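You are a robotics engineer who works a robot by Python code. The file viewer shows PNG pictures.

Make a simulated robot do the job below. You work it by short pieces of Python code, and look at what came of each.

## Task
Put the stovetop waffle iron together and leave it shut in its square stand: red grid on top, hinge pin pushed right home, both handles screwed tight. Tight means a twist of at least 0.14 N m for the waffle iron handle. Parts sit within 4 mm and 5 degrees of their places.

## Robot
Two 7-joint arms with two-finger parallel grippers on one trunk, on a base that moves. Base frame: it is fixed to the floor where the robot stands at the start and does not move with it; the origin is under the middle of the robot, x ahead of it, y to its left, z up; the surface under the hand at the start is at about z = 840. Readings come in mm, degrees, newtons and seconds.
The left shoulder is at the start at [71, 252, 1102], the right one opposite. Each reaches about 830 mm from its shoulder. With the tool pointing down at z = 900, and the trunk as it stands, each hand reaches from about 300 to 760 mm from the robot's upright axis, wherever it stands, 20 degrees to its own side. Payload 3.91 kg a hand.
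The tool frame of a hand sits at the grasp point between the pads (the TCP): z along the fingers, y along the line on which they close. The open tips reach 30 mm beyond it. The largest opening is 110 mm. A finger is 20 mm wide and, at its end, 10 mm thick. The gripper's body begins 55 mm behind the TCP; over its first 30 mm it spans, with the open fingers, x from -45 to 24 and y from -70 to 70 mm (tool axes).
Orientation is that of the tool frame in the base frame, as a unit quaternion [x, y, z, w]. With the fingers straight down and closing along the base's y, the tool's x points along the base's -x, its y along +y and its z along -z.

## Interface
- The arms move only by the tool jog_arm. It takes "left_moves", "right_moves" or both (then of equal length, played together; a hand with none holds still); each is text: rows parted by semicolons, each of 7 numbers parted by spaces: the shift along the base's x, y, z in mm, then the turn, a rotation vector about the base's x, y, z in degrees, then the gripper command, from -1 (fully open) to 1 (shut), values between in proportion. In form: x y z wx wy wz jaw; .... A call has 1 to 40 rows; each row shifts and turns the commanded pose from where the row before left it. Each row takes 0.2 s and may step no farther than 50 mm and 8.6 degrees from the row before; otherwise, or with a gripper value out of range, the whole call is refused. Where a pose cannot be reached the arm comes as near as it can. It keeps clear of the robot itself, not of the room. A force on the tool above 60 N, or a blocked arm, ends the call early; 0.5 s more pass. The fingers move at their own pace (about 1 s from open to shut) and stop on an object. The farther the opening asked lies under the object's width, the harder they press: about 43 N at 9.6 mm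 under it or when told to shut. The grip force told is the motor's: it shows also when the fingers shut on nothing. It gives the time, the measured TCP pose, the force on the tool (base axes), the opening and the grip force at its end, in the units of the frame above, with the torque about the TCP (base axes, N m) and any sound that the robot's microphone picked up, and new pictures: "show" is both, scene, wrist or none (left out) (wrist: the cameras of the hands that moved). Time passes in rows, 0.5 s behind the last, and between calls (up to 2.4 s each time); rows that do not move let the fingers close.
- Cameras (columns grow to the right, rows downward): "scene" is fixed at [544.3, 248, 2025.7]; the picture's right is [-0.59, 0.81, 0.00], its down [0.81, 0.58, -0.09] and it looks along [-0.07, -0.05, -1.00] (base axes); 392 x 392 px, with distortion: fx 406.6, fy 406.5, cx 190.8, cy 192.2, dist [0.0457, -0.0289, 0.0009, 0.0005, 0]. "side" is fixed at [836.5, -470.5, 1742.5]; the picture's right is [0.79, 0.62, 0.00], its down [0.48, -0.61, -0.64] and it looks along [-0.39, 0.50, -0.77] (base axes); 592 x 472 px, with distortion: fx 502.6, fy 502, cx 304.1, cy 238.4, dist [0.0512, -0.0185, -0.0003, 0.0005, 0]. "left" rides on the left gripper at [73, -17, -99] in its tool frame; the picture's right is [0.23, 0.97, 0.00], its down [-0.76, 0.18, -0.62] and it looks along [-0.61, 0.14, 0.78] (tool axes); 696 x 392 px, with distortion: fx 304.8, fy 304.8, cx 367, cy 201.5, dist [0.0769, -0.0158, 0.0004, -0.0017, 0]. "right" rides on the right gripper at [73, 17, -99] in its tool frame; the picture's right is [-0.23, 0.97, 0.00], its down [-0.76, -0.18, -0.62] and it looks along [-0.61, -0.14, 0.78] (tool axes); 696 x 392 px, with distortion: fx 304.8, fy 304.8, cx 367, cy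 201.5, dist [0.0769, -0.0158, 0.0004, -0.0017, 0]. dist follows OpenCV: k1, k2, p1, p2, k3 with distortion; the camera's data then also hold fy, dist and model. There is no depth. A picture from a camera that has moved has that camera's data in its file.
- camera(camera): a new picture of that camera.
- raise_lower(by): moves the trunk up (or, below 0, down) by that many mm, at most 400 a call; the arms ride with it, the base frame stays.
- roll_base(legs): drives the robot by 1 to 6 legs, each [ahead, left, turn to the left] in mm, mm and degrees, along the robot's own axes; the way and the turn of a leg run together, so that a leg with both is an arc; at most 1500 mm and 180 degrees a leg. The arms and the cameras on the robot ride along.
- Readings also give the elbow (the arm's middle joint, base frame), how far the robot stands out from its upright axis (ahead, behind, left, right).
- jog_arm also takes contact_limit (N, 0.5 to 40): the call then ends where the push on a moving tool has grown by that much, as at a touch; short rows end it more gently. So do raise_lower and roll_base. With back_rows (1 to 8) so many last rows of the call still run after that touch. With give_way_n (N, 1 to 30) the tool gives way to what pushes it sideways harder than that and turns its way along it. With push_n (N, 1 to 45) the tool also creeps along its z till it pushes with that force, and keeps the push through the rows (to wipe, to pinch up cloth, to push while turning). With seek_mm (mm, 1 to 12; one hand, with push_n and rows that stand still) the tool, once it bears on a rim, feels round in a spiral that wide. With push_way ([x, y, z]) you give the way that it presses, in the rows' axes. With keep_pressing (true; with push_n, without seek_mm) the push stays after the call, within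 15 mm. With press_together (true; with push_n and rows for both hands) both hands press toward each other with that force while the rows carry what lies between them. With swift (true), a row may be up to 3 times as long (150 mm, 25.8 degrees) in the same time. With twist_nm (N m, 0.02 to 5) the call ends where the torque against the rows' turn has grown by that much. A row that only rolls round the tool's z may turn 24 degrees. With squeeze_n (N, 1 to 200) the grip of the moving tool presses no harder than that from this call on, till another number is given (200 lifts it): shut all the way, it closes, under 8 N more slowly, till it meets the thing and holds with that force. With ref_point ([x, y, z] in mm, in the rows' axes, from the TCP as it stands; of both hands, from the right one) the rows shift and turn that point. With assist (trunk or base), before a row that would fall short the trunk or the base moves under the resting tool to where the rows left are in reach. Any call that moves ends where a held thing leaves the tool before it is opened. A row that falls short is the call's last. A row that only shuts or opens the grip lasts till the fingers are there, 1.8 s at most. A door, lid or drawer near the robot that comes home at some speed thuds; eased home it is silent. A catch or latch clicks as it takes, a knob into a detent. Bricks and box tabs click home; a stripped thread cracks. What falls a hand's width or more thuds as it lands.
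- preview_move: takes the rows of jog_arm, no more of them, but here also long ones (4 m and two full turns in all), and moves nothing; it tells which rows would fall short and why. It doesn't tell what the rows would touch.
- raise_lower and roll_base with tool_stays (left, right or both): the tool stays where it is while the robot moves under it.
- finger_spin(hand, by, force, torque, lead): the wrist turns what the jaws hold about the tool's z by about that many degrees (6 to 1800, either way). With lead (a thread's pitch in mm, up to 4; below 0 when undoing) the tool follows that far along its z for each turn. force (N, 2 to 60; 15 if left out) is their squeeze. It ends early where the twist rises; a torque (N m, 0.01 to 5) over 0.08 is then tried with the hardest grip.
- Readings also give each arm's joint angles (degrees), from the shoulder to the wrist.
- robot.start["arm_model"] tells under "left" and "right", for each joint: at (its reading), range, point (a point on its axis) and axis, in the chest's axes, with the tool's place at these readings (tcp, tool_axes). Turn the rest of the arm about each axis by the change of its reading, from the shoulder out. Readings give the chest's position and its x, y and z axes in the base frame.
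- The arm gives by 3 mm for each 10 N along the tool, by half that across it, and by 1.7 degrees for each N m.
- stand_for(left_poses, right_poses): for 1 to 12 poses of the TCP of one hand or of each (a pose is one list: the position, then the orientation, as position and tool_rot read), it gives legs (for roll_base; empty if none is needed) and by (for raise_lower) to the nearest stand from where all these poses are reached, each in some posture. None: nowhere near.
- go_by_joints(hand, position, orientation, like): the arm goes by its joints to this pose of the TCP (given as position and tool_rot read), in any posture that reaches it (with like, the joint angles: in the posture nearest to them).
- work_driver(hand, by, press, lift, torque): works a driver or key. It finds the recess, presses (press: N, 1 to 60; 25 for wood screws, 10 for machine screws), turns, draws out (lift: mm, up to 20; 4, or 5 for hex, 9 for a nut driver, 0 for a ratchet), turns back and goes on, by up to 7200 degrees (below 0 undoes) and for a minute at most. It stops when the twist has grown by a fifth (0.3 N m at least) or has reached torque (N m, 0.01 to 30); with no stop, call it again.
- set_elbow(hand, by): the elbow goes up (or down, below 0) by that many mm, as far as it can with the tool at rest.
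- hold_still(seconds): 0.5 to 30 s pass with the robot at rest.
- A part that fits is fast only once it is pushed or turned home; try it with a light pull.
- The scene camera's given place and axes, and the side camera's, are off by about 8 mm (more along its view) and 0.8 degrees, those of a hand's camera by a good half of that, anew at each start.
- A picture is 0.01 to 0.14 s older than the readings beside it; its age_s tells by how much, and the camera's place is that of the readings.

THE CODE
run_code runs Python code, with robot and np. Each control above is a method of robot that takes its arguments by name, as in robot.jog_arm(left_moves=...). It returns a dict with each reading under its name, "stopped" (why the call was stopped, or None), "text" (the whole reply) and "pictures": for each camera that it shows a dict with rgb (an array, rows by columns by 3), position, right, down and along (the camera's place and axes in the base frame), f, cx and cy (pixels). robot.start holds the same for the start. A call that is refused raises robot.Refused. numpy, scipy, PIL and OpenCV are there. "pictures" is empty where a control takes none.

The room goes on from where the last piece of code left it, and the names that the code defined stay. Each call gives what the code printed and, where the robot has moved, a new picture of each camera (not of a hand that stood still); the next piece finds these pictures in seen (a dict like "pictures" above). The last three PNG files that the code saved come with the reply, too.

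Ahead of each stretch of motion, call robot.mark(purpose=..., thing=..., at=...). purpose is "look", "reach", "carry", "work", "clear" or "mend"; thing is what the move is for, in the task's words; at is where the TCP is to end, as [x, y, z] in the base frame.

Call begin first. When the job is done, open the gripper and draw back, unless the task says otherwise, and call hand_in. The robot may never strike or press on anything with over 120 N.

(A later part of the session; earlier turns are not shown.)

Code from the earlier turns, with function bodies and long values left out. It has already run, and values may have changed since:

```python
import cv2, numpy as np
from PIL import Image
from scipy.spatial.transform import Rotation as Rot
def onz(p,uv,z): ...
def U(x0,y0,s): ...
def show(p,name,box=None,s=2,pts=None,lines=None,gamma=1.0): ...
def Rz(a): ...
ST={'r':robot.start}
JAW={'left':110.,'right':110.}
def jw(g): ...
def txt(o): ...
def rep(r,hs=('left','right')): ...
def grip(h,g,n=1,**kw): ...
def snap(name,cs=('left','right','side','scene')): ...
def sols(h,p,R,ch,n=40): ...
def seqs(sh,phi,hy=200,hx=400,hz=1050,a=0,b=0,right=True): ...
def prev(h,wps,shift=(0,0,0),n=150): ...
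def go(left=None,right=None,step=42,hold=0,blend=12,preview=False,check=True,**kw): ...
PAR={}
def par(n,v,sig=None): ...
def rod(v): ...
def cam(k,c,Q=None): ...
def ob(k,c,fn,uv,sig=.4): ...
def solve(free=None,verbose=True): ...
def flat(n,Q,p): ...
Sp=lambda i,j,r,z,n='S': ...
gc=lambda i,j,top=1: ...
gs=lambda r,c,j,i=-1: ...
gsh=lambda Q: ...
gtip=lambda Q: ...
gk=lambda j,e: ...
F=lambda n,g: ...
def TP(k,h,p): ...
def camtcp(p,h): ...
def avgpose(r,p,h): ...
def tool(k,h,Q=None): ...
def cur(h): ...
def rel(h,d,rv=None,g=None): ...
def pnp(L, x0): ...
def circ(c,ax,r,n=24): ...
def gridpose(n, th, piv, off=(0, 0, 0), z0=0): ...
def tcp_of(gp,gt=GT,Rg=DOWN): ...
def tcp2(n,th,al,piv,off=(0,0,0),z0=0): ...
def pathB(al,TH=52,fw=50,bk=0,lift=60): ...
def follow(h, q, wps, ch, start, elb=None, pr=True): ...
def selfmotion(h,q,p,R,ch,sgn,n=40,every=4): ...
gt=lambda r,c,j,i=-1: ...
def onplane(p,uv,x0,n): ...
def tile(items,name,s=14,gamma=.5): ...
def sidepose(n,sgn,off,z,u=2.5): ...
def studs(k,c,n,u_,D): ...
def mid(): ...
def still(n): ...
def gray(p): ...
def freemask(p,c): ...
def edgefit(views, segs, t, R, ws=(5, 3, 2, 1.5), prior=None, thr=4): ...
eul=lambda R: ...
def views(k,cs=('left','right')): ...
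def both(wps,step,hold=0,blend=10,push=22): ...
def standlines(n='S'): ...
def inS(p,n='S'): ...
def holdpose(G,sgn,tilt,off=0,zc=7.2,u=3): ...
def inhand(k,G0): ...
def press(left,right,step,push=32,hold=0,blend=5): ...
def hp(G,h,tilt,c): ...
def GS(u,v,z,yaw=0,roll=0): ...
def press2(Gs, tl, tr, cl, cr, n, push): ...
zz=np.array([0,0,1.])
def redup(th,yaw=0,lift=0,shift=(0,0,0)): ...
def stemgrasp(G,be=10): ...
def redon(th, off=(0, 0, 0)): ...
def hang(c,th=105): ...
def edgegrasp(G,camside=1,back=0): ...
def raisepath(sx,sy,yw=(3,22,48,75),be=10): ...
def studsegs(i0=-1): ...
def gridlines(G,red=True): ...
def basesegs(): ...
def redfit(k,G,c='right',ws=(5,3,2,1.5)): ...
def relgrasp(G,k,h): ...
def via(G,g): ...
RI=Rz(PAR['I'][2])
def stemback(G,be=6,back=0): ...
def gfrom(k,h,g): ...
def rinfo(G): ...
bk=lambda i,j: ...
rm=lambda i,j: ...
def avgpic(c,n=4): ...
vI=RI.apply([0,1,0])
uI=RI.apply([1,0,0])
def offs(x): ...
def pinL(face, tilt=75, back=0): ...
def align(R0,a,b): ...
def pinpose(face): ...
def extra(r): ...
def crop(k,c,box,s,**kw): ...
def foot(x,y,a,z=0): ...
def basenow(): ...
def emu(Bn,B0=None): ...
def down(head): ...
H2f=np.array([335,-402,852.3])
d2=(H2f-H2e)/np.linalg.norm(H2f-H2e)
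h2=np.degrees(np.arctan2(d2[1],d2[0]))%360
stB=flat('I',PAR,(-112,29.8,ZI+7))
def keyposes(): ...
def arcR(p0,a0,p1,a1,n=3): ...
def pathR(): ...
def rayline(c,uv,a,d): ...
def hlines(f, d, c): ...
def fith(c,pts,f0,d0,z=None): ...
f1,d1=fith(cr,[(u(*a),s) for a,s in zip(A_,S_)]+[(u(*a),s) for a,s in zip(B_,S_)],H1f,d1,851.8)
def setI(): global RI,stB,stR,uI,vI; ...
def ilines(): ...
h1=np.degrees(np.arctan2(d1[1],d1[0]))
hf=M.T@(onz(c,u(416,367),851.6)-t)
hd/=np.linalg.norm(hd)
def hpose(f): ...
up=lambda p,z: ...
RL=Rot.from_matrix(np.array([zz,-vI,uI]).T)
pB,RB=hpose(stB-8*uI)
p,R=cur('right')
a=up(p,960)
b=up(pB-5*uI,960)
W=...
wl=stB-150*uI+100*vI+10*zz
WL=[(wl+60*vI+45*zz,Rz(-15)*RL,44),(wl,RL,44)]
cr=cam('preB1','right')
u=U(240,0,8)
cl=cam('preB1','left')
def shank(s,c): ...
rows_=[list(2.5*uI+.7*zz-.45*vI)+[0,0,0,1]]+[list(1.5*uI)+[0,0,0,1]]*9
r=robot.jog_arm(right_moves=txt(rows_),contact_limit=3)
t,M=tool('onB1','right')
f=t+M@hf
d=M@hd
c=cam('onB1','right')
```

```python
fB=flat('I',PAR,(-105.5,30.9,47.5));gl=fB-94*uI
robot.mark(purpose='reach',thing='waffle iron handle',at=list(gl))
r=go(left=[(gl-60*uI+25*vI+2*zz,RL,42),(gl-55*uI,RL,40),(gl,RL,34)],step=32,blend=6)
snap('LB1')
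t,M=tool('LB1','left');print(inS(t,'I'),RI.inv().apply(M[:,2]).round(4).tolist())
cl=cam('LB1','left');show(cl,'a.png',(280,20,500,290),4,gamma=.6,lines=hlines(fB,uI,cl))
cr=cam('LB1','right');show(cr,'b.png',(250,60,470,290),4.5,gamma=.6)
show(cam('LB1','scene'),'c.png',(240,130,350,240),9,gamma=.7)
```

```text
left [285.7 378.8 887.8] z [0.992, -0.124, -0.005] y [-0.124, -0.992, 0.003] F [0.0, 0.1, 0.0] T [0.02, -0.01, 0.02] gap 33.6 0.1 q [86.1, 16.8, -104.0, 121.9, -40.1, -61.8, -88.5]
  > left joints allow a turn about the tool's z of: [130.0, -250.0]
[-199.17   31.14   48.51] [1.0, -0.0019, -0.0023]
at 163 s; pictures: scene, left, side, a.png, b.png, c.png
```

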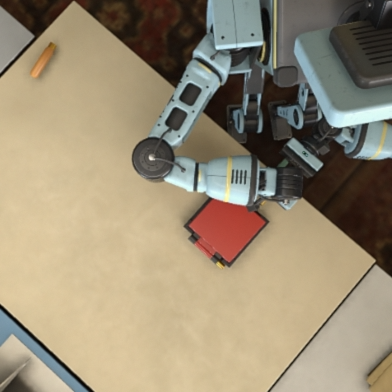

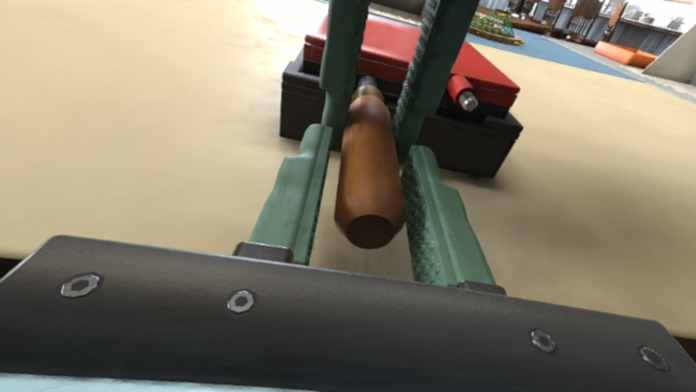

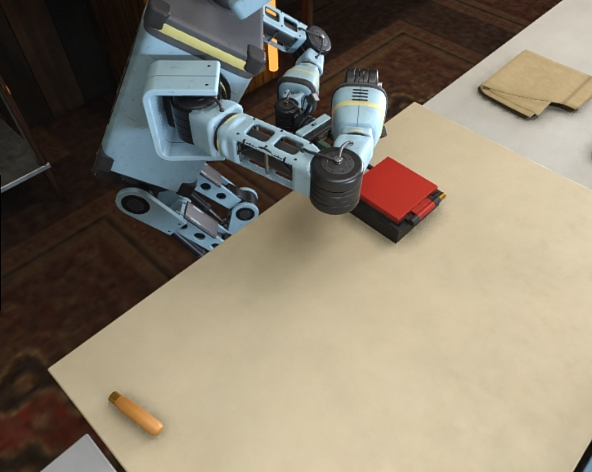

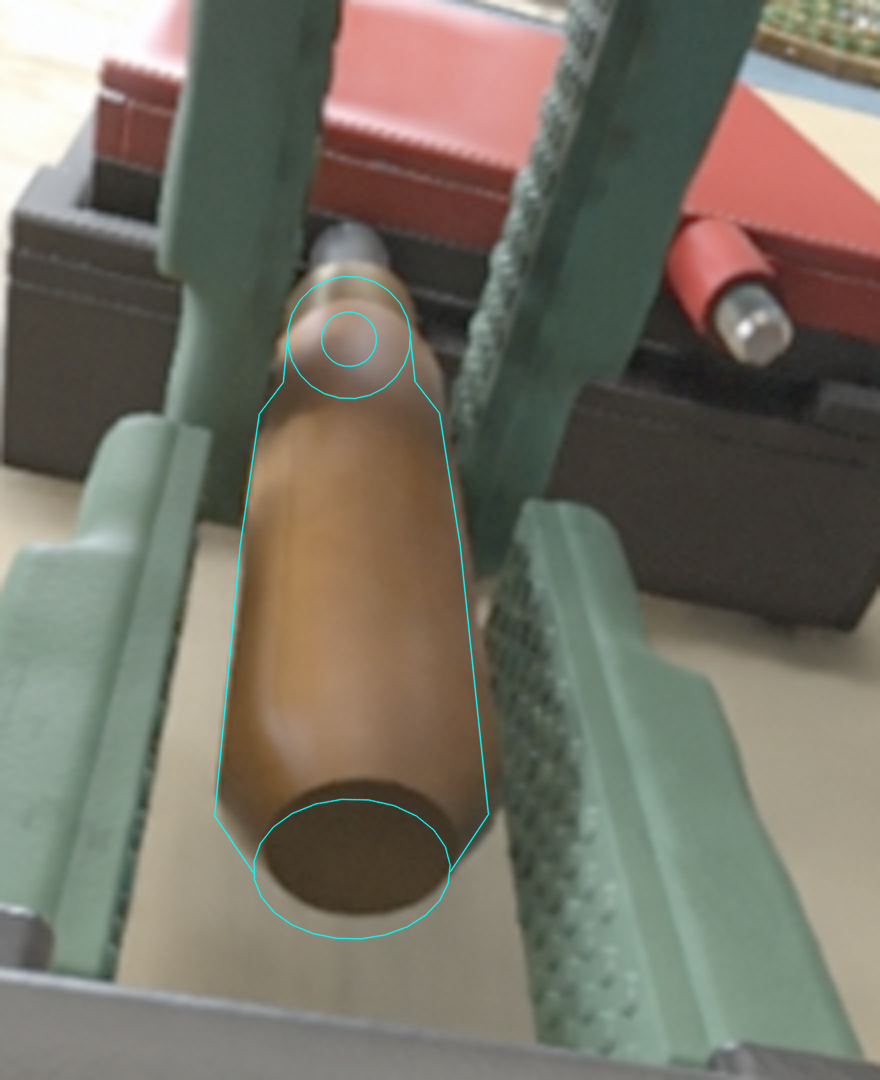

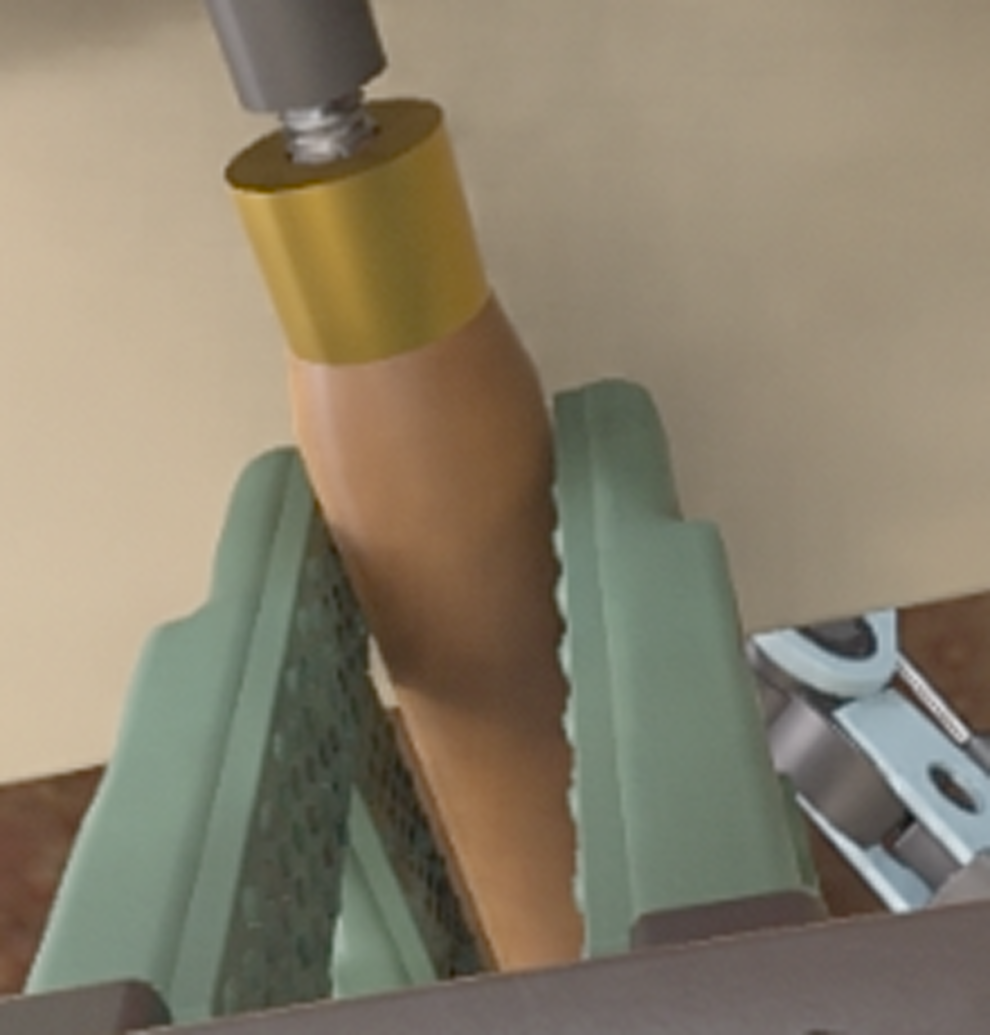

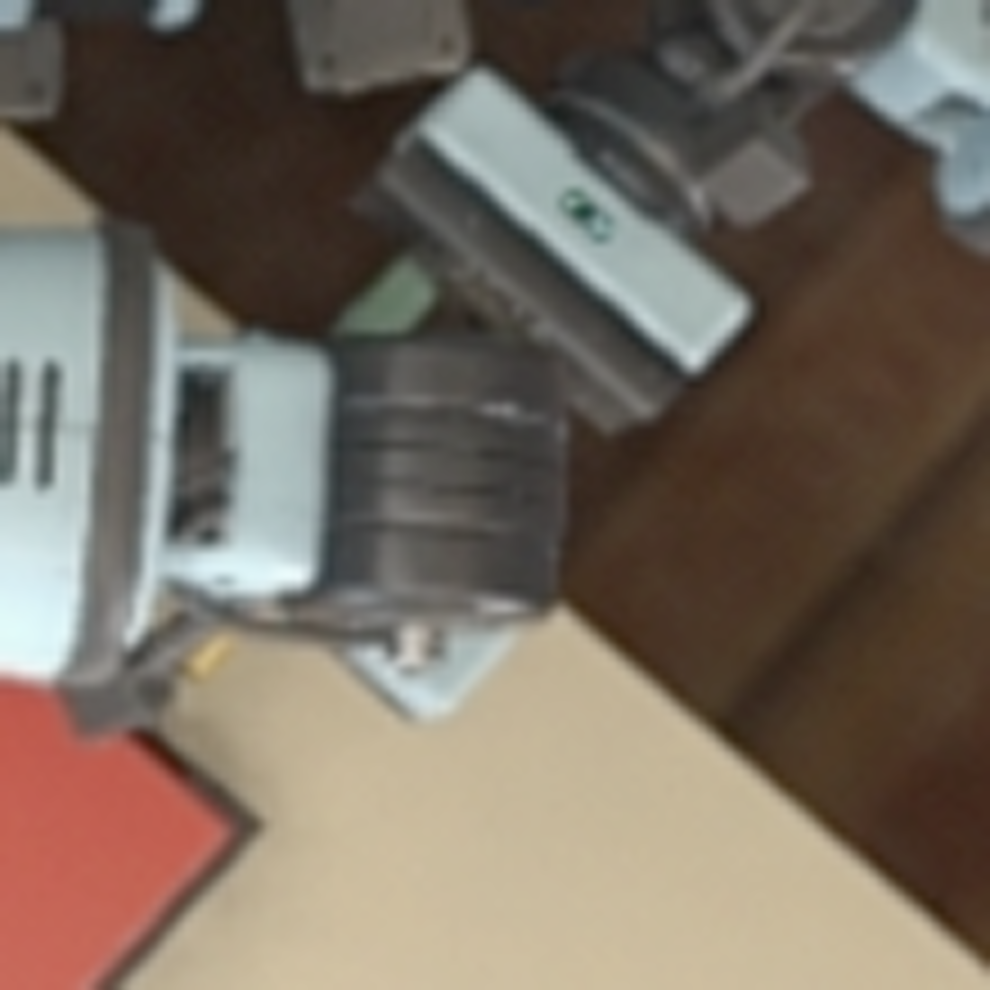

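```python
robot.mark(purpose='work',thing='waffle iron handle',at=list(gl+4*uI))
r=robot.jog_arm(left_moves=txt([list(-.4*vI)+[0,0,0,jw(30)],[0]*6+[1]]));ST['r']=r;JAW['left']=0;rep(r)
assert 21<r['left_finger_gap']<26
r=grip('right',38)
r=robot.jog_arm(left_moves=txt([[0]*6+[1]]*2+[[0,0,0]+list(20*uI)+[1]]*6),push_n=3,twist_nm=0.15);ST['r']=r;rep(r);extra(r)
snap('turnB1')
print(inS(cur('left')[0],'I'))
Image.fromarray(np.hstack([crop(k,'right',(270,0,380,150),6,gamma=.7) for k in ['LB1','turnB1']])).save('a.png')
```

```text
left [285.6 378.4 887.5] z [0.993, -0.12, -0.006] y [-0.12, -0.993, 0.002] F [1.2, 0.9, -0.2] T [0.02, 0.0, 0.1] gap 23.8 43.0 q [86.0, 16.7, -104.0, 121.9, -40.2, -62.0, -88.6]
right [338.1 372.  907.7] z [0.002, 0.006, -1.0] y [-0.12, -0.993, -0.006] F [-0.2, 1.1, -0.6] T [0.0, -0.05, 0.07] gap 23.7 43.0 q [118.0, 42.3, -88.8, 122.5, 88.8, -90.6, -52.1]
right [338.2 371.3 907.3] z [0.002, 0.006, -1.0] y [-0.12, -0.993, -0.006] F [0.0, -0.5, 0.3] T [0.0, -0.03, 0.02] gap 37.7 0.1 q [118.0, 42.5, -88.8, 122.5, 88.8, -90.6, -52.2]
left [286.1 378.4 887.8] z [0.994, -0.112, 0.001] y [0.057, 0.501, -0.863] F [-1.3, 0.4, 0.0] T [-0.03, -0.03, 0.22] gap 23.8 42.8 q [119.5, -2.8, -134.1, 121.7, -29.3, -87.0, -173.9]
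right [337.8 371.1 907.4] z [0.002, 0.006, -1.0] y [-0.12, -0.993, -0.006] F [0.6, 0.0, 0.4] T [-0.04, 0.0, -0.05] gap 37.7 0.0 q [118.0, 42.4, -88.8, 122.5, 88.8, -90.7, -52.2]
["left joints allow a turn about the tool's z of: [10.0, -360.0]"]
[-199.41   30.18   48.09]
at 167 s; pictures: scene, right, left, side, a.png
```

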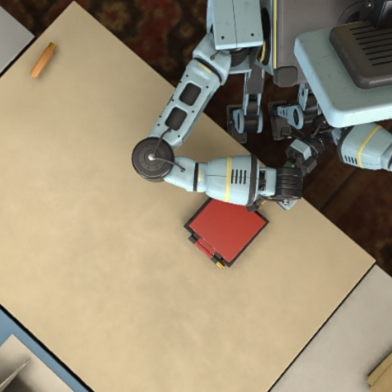

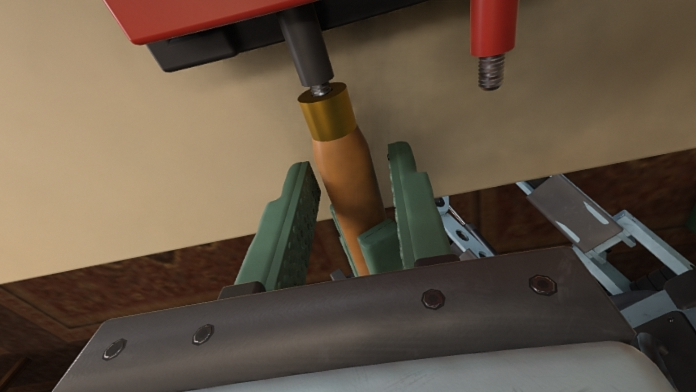

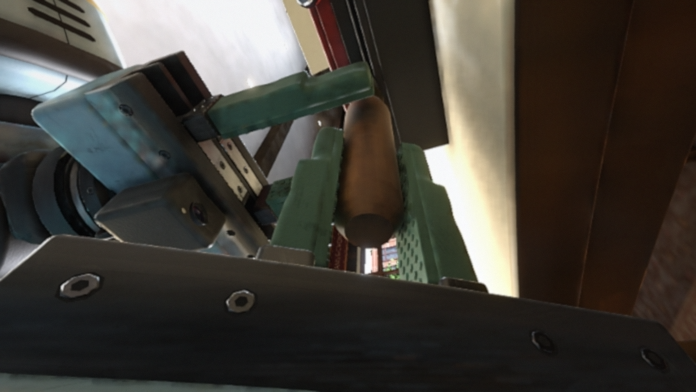

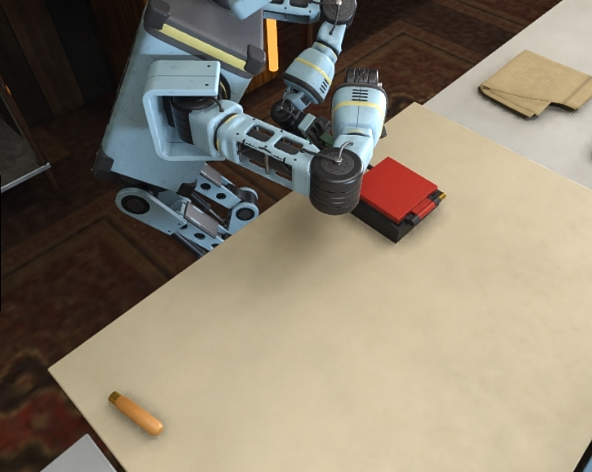

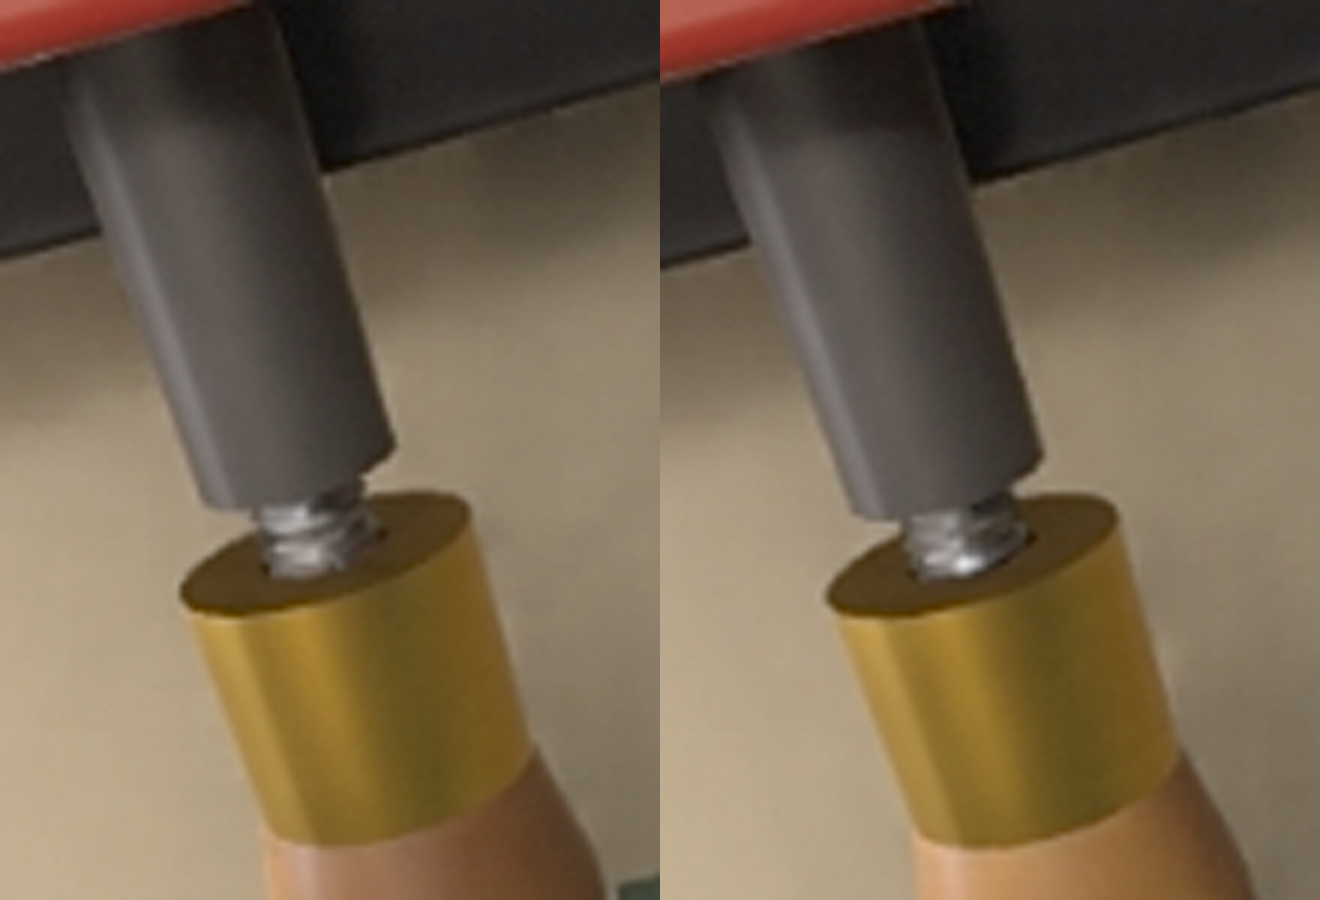

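```python
r=robot.finger_spin(hand='left',by=1500,force=15,torque=0.22,lead=1.25);ST['r']=r;JAW['left']=r['left_finger_gap'];rep(r);extra(r)
snap('spinB1')
print(inS(cur('left')[0],'I'))
Image.fromarray(np.hstack([crop(k,'right',(270,0,380,150),6,gamma=.7) for k in ['turnB1','spinB1']])).save('a.png')
```

```text
left [287.1 377.8 886.4] z [0.993, -0.114, 0.002] y [0.041, 0.345, -0.938] F [0.4, -0.5, 0.1] T [0.0, 0.03, -0.02] gap 38.3 0.1 q [112.6, 3.2, -128.3, 121.5, -33.4, -81.8, -172.3]
right [337.8 371.4 907.5] z [0.002, 0.006, -1.0] y [-0.12, -0.993, -0.006] F [0.3, 0.1, -0.2] T [0.01, -0.01, 0.0] gap 37.7 0.0 q [118.0, 42.5, -88.8, 122.6, 88.8, -90.6, -52.2]
['fingers rolled: 1250.0', 'strokes: 8']
[-197.98   30.18   47.4 ]
at 223 s; pictures: scene, left, side, a.png
```

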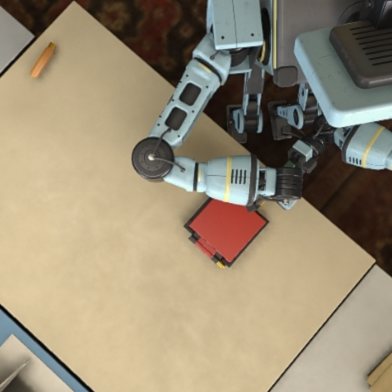

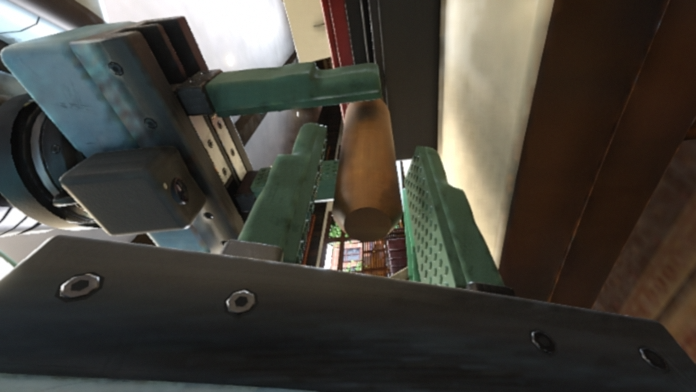

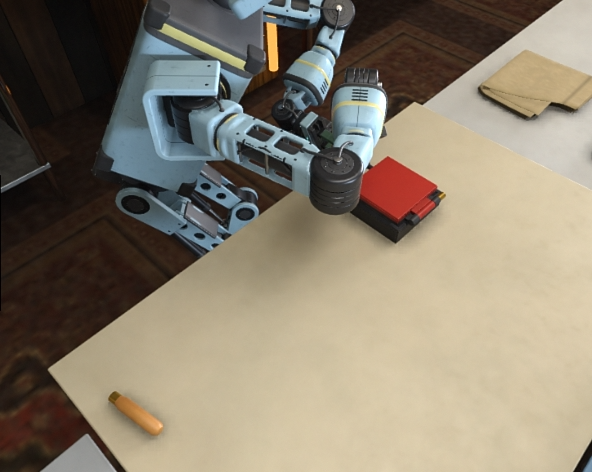

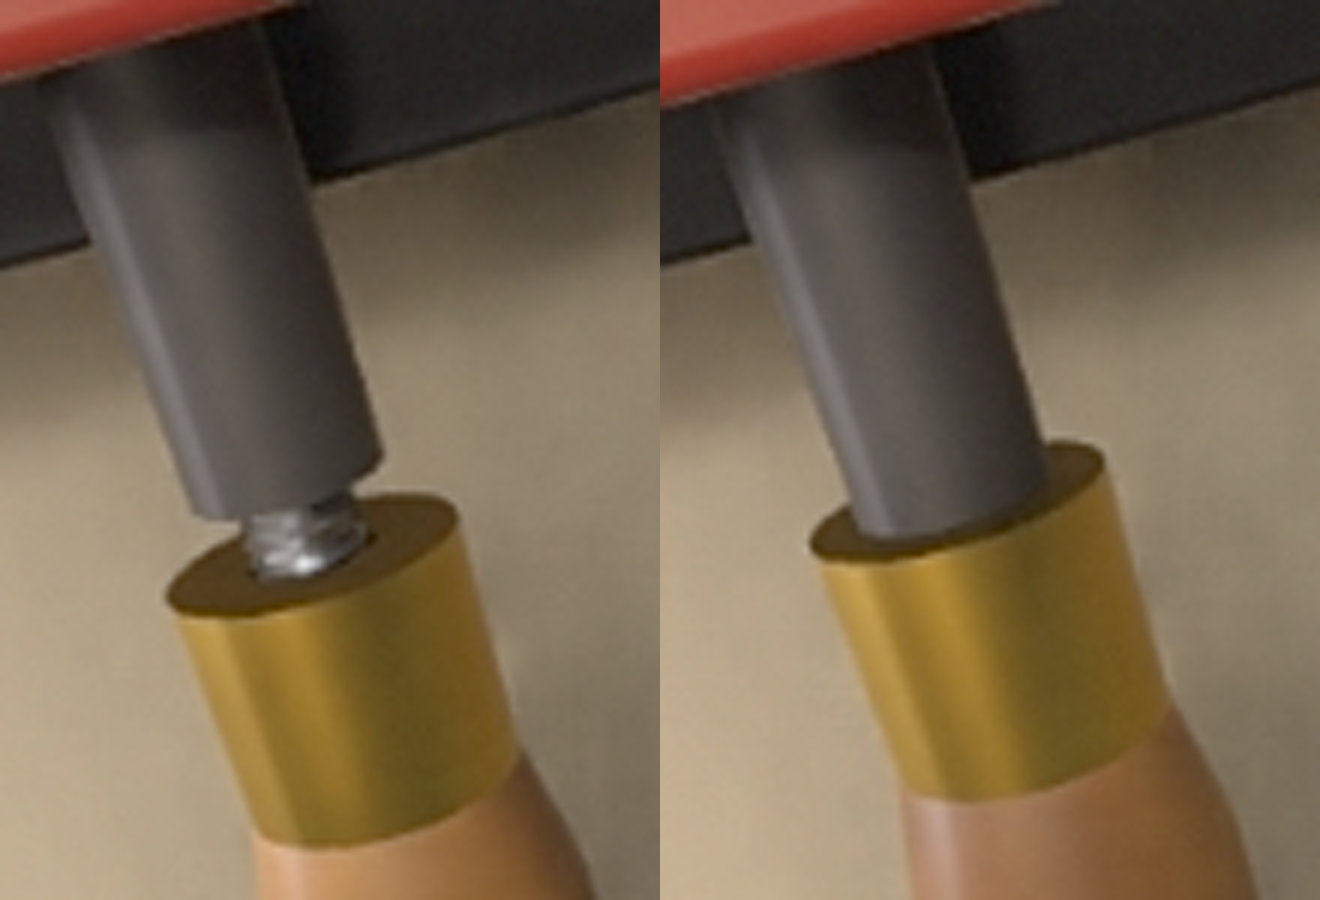

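```python
print(r['text']);print({k:v for k,v in r.items() if k not in ('text','pictures')}.keys())
cr=cam('spinB1','right');u=U(270,0,6)
for n,q in dict(fl=(811-660,545),fr=(1104-660,458),sl=(861-660,531),sr=(1050-660,472)).items(): print(n,inS(onz(cr,u(*q),stB[2]+.5),'I'))
```

```text
clock: 223.4
left_position: [287.1, 377.8, 886.4]
left_tool_rot: [-0.37, 0.602, -0.437, 0.557]
left_ft_force: [0.4, -0.5, 0.1]
left_mean force: [0.04, 0.15, 0.63]
left_torque: [0.0, 0.03, -0.02]
left_finger_gap: 38.3
left_grasp_force: 0.1
left_joint angles: [112.6, 3.2, -128.3, 121.5, -33.4, -81.8, -172.3]
left_elbow: [58.5, 661.3, 1042.3]
right_position: [337.8, 371.4, 907.5]
right_tool_rot: [0.998, -0.06, 0.001, -0.003]
right_ft_force: [0.3, 0.1, -0.2]
right_mean force: [-0.02, 0.29, 0.03]
right_torque: [0.01, -0.01, 0.0]
right_finger_gap: 37.7
right_grasp_force: 0.0
right_joint angles: [118.0, 42.5, -88.8, 122.6, 88.8, -90.6, -52.2]
right_elbow: [469.1, 92.6, 1094.4]
trunk travel left (down, up): [-366.0, 149.0]
robot x, y, heading: [-80.7, 214.6, 40.7]
stands out: [477.0, 302.0, 326.0, 518.0]
chest position: [-42.5, 250.1, 1111.2]
chest axes: [[0.6573, 0.5685, -0.4948], [-0.6542, 0.7563, 0.0], [0.3742, 0.3237, 0.869]]
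fingers rolled: 1250.0
strokes: 8
dict_keys(['stopped', 'clock', 'left_position', 'left_tool_rot', 'left_ft_force', 'left_mean force', 'left_torque', 'left_finger_gap', 'left_grasp_force', 'left_joint angles', 'left_elbow', 'right_position', 'right_tool_rot', 'right_ft_force', 'right_mean force', 'right_torque', 'right_finger_gap', 'right_grasp_force', 'right_joint angles', 'right_elbow', 'trunk travel left (down, up)', 'robot x, y, heading', 'stands out', 'chest position', 'chest axes', 'fingers rolled', 'strokes'])
fl [-102.71   40.33   47.5 ]
fr [-101.67   20.74   47.5 ]
sl [-102.56   36.94   47.5 ]
sr [-101.73   24.24   47.5 ]
at 223 s; pictures: none, as the robot has not moved
```

```python
r=robot.finger_spin(hand='left',by=400,force=15,torque=0.22,lead=1.25);ST['r']=r;JAW['left']=r['left_finger_gap'];rep(r);extra(r)
snap('spinB2')
print(inS(cur('left')[0],'I'))
Image.fromarray(np.hstack([crop(k,'right',(270,0,380,150),6,gamma=.7) for k in ['spinB1','spinB2']])).save('a.png')
```

```text
STOPPED: the twist at the wrist rose to the torque asked for
left [284.7 376.8 885.9] z [0.993, -0.118, 0.001] y [-0.015, -0.125, 0.992] F [-0.5, 0.1, -0.5] T [0.0, 0.01, -0.02] gap 39.2 0.0 q [51.4, 15.6, -72.6, 121.9, -34.6, -39.8, -41.8]
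right [337.8 371.3 907.3] z [0.002, 0.006, -1.0] y [-0.12, -0.993, -0.006] F [-0.9, -0.4, -0.5] T [0.02, -0.01, 0.02] gap 37.7 0.0 q [118.0, 42.5, -88.8, 122.5, 88.8, -90.6, -52.2]
['fingers rolled: 224.0', 'strokes: 5', 'stopped: the twist at the wrist rose to the torque asked for']
[-200.55   29.38   47.08]
at 252 s; pictures: scene, left, side, a.png
```

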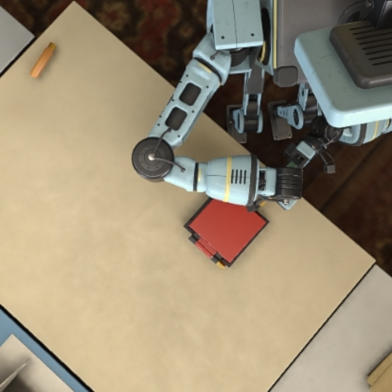

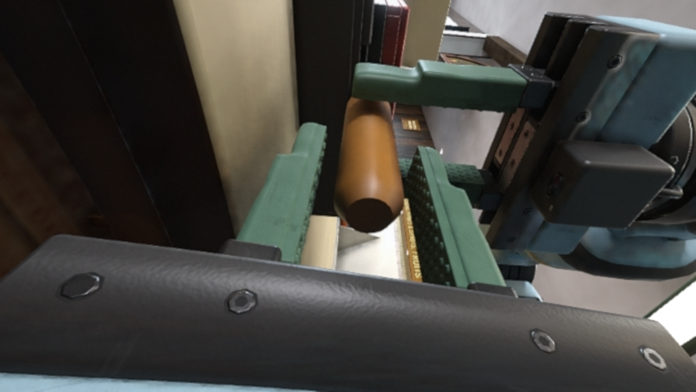

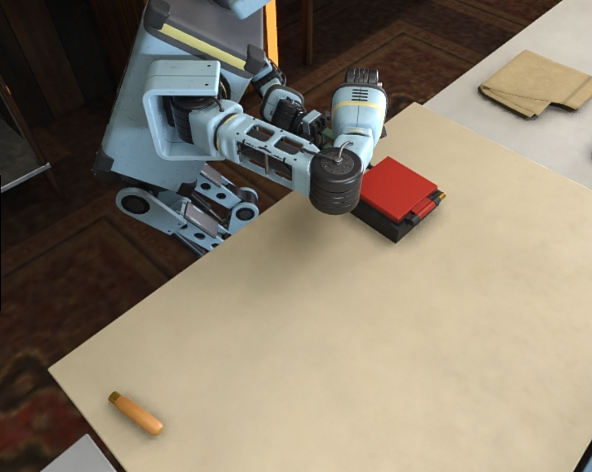

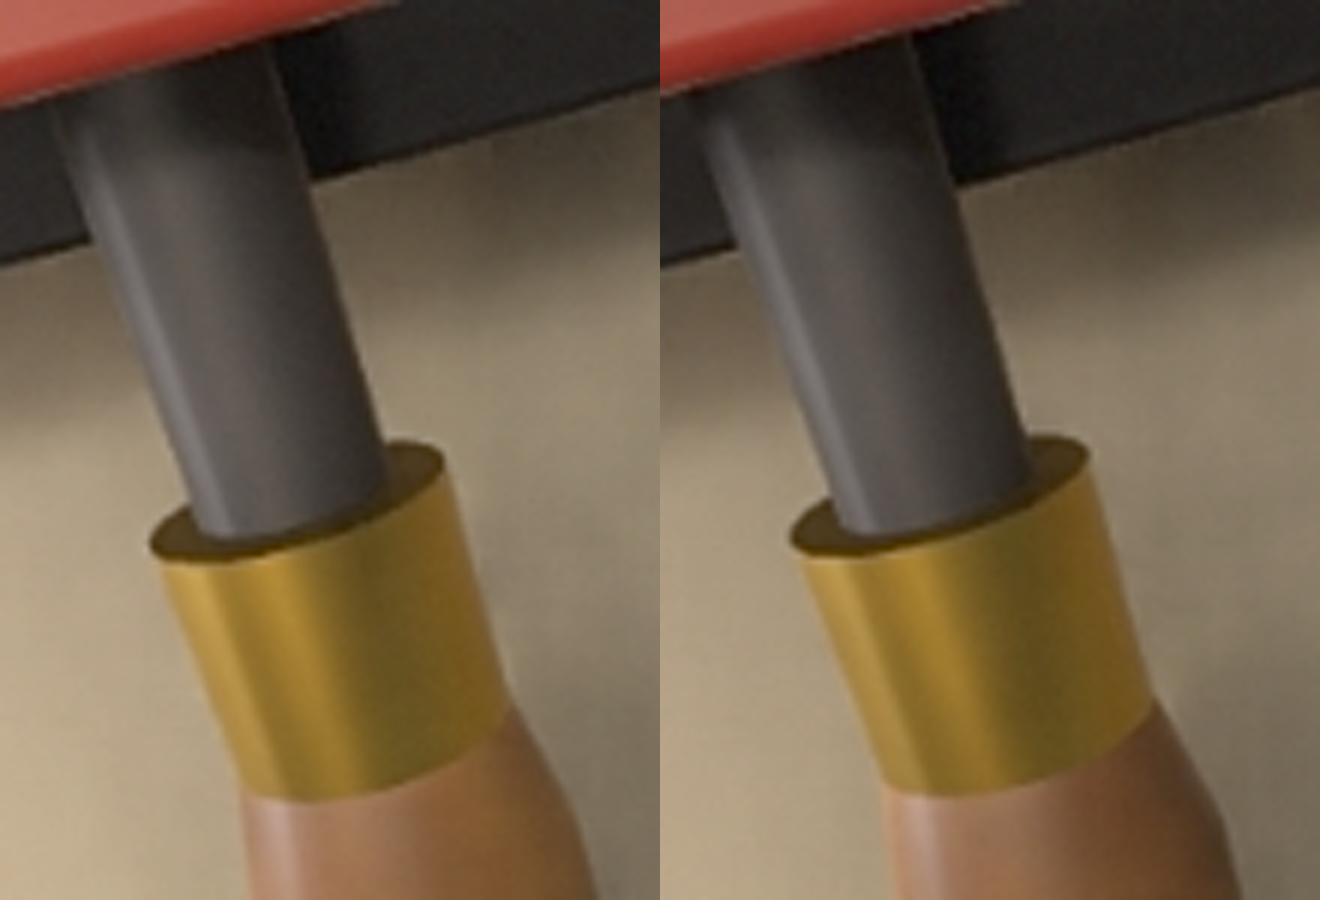

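```python
r=grip('left',0,squeeze_n=200);R0_=cur('left')[1];zL=R0_.as_matrix()[:,2];T0=np.array(r['left_torque'])@zL
r=robot.jog_arm(left_moves=txt([[0,0,0]+list(1.5*zL)+[1]]*14),twist_nm=0.2);ST['r']=r;rep(r,['left']);extra(r)
print('twist',T0,np.array(r['left_torque'])@zL,'turned',np.degrees((cur('left')[1]*R0_.inv()).as_rotvec())@zL)
snap('spinB3')
Image.fromarray(np.hstack([crop(k,'right',(130,0,530,150),2,gamma=.7) for k in ['spinB2','spinB3']])).save('a.png')
```

```text
left [284.7 376.8 885.7] z [0.993, -0.117, -0.002] y [-0.012, -0.122, 0.992] F [-0.2, -0.5, 0.8] T [-0.05, -0.03, 0.01] gap 23.8 43.1 q [51.4, 15.6, -72.6, 121.9, -34.7, -39.8, -41.8]
STOPPED: stopped in row 3 (left hand): the torque grew by the amount asked; the commanded pose is now the measured one
left [284.7 376.8 885.7] z [0.993, -0.12, 0.001] y [-0.018, -0.141, 0.99] F [-0.4, -0.2, 0.8] T [0.16, -0.05, 0.0] gap 23.8 43.1 q [51.6, 15.7, -72.8, 121.8, -34.8, -39.9, -42.4]
["left joints allow a turn about the tool's z of: [210.0, -130.0]", 'stopped in row 3 (left hand): the torque grew by the amount asked; the commanded pose is now the measured one']
twist -0.04617271679998066 0.16473472003126205 turned 0.9994520385261627
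at 253 s; pictures: scene, left, side, a.png
```

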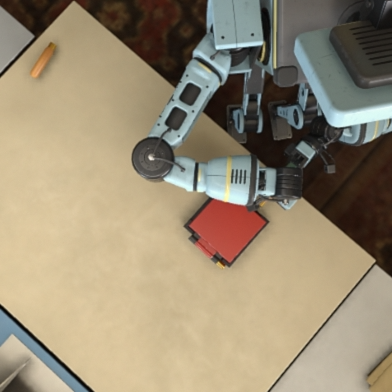

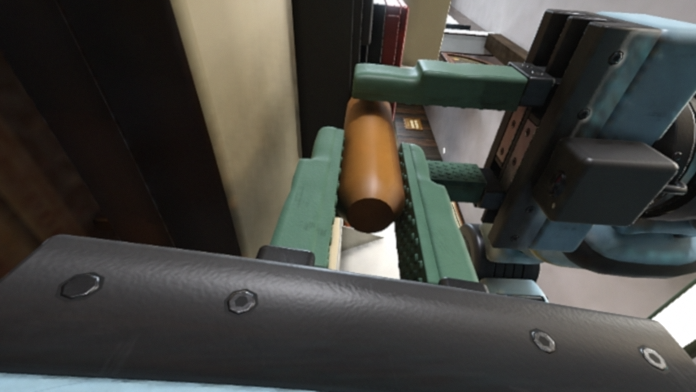

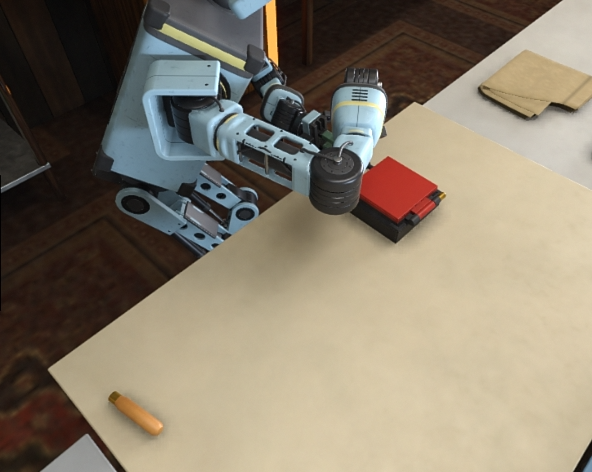

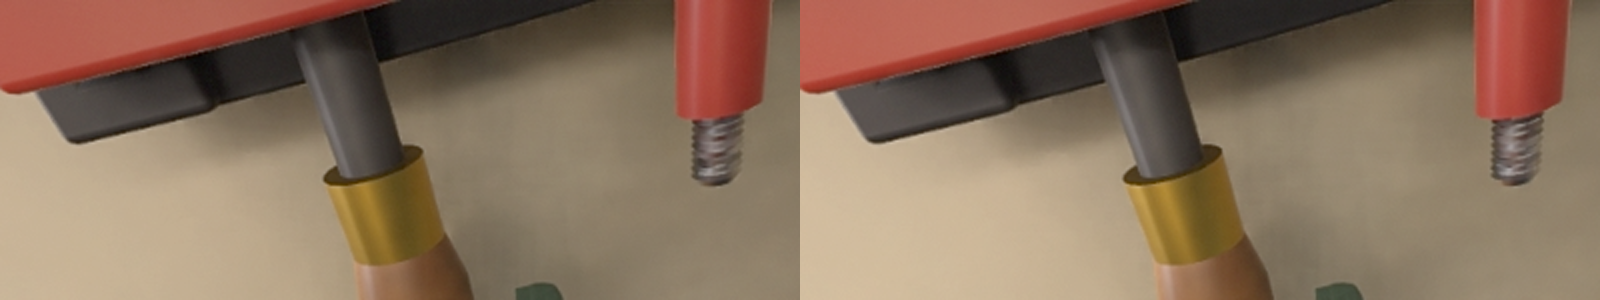

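```python
def nudge(deg,n=4):
    global r
    r=robot.jog_arm(left_moves=txt([[0,0,0]+list(deg/n*zL)+[1]]*n+[[0]*6+[1]]*2));ST['r']=r;rep(r,['left']);extra(r)
    print('twist',np.array(r['left_torque'])@zL,'turned',np.degrees((cur('left')[1]*R0_.inv()).as_rotvec())@zL)
nudge(3)
snap('spinB4')
Image.fromarray(np.vstack([crop(k,'right',(130,0,530,150),3,gamma=.7) for k in ['spinB2','spinB4']])).save('a.png')
```

```text
left [284.7 376.9 885.6] z [0.993, -0.119, -0.0] y [-0.022, -0.183, 0.983] F [-1.2, 0.5, 0.9] T [-0.24, 0.06, 0.01] gap 23.8 43.2 q [52.4, 15.9, -73.5, 121.8, -35.3, -40.3, -43.9]
["left joints allow a turn about the tool's z of: [210.0, -130.0]"]
twist -0.24536227664565866 turned 3.629040512306251
at 255 s; pictures: scene, side, a.png
```

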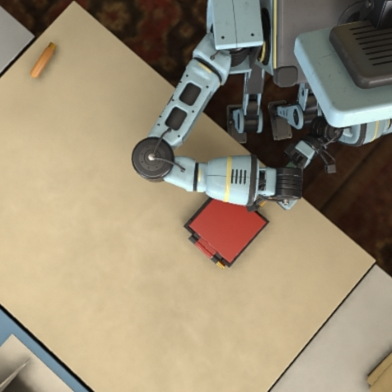

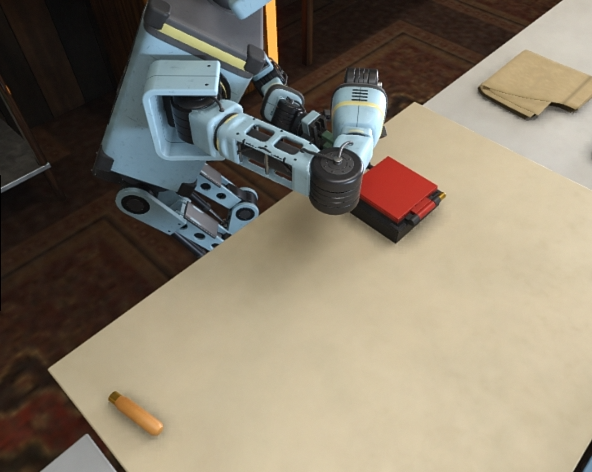

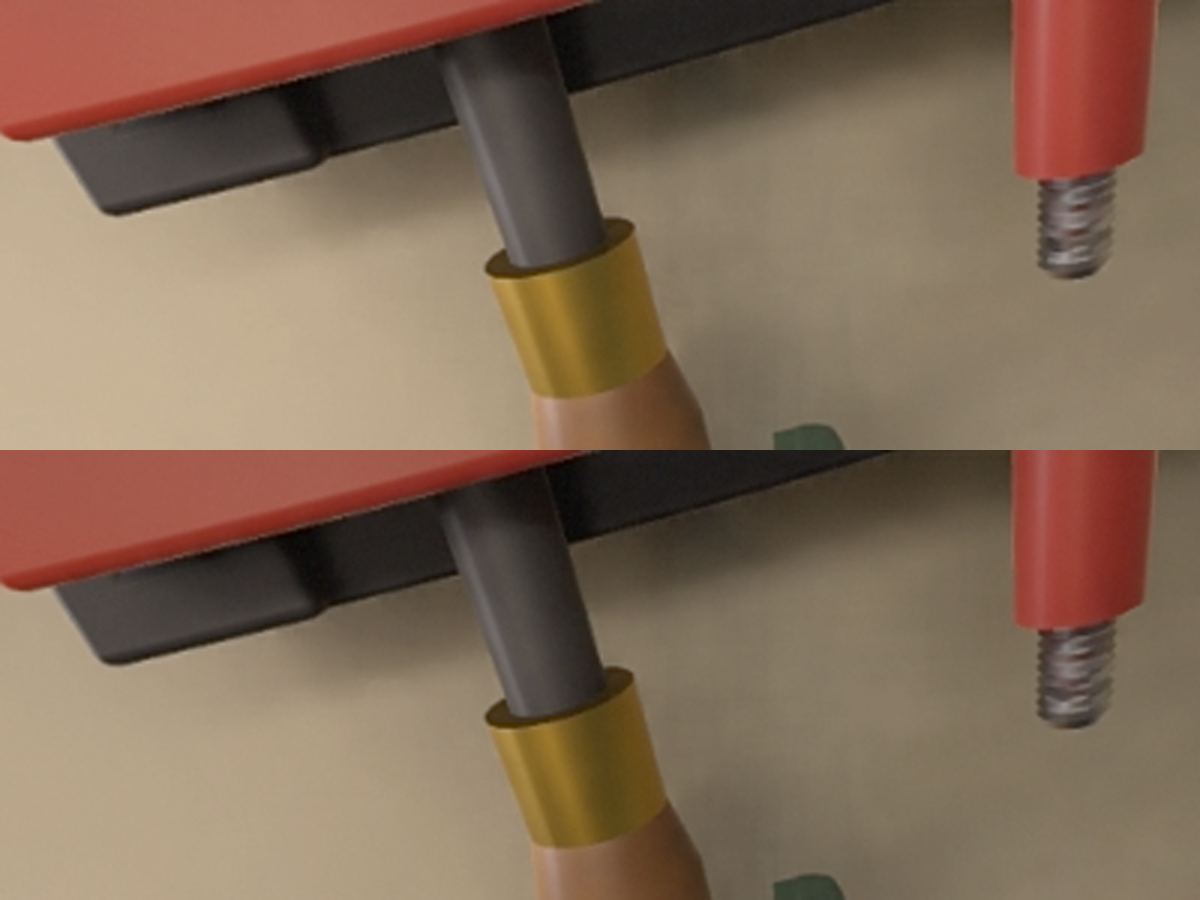

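```python
robot.mark(purpose='clear',thing='waffle iron handle',at=list(cur('left')[0]-68*uI))
r=grip('left',38)
pl,Rl=cur('left');p,R=cur('right')
g2=H2f-42*d2;g2[2]=872.3
W=[(p+35*zz,R,38),(np.array([385,335,962]),down(335),44),(np.array([468,191,965]),down(295),44),(np.array([490,-59,960]),down(245),44),(up(g2,925),down(h2),44)]
WL=[(pl-68*uI,Rl,38)]
robot.mark(purpose='reach',thing='second waffle iron handle',at=list(g2))
r=go(left=WL,right=W,step=46)
snap('preH2')
c=cam('preH2','right');show(c,'a.png',(230,40,470,290),4.5,lines=hlines(np.array([H2f[0],H2f[1],851.7]),d2,c))
c=cam('preH2','left');show(c,'b.png',(280,10,530,180),5,gamma=.7)
```

```text
left [285.8 377.1 887.1] z [0.993, -0.119, -0.0] y [-0.022, -0.183, 0.983] F [0.4, -0.1, -0.4] T [0.0, 0.02, 0.01] gap 37.9 0.1 q [52.4, 15.7, -73.5, 121.7, -35.3, -40.4, -44.0]
left [217.1 385.5 887.3] z [0.993, -0.119, -0.0] y [-0.022, -0.183, 0.983] F [0.0, -1.1, -0.2] T [0.02, 0.01, 0.0] gap 37.9 0.2 q [45.5, 25.2, -74.2, 133.0, -39.9, -40.8, -44.0]
right [ 376.6 -398.   925.9] z [-0.0, 0.006, -1.0] y [-0.104, 0.995, 0.006] F [0.4, 0.1, 0.6] T [0.04, 0.0, -0.02] gap 42.5 0.0 q [120.5, 142.0, -87.2, 80.2, 89.1, -93.4, -26.9]
  > left joints allow a turn about the tool's z of: [200.0, -160.0]
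  > right joints allow a turn about the tool's z of: [200.0, -140.0]
at 261 s; pictures: scene, right, left, side, a.png, b.png
```

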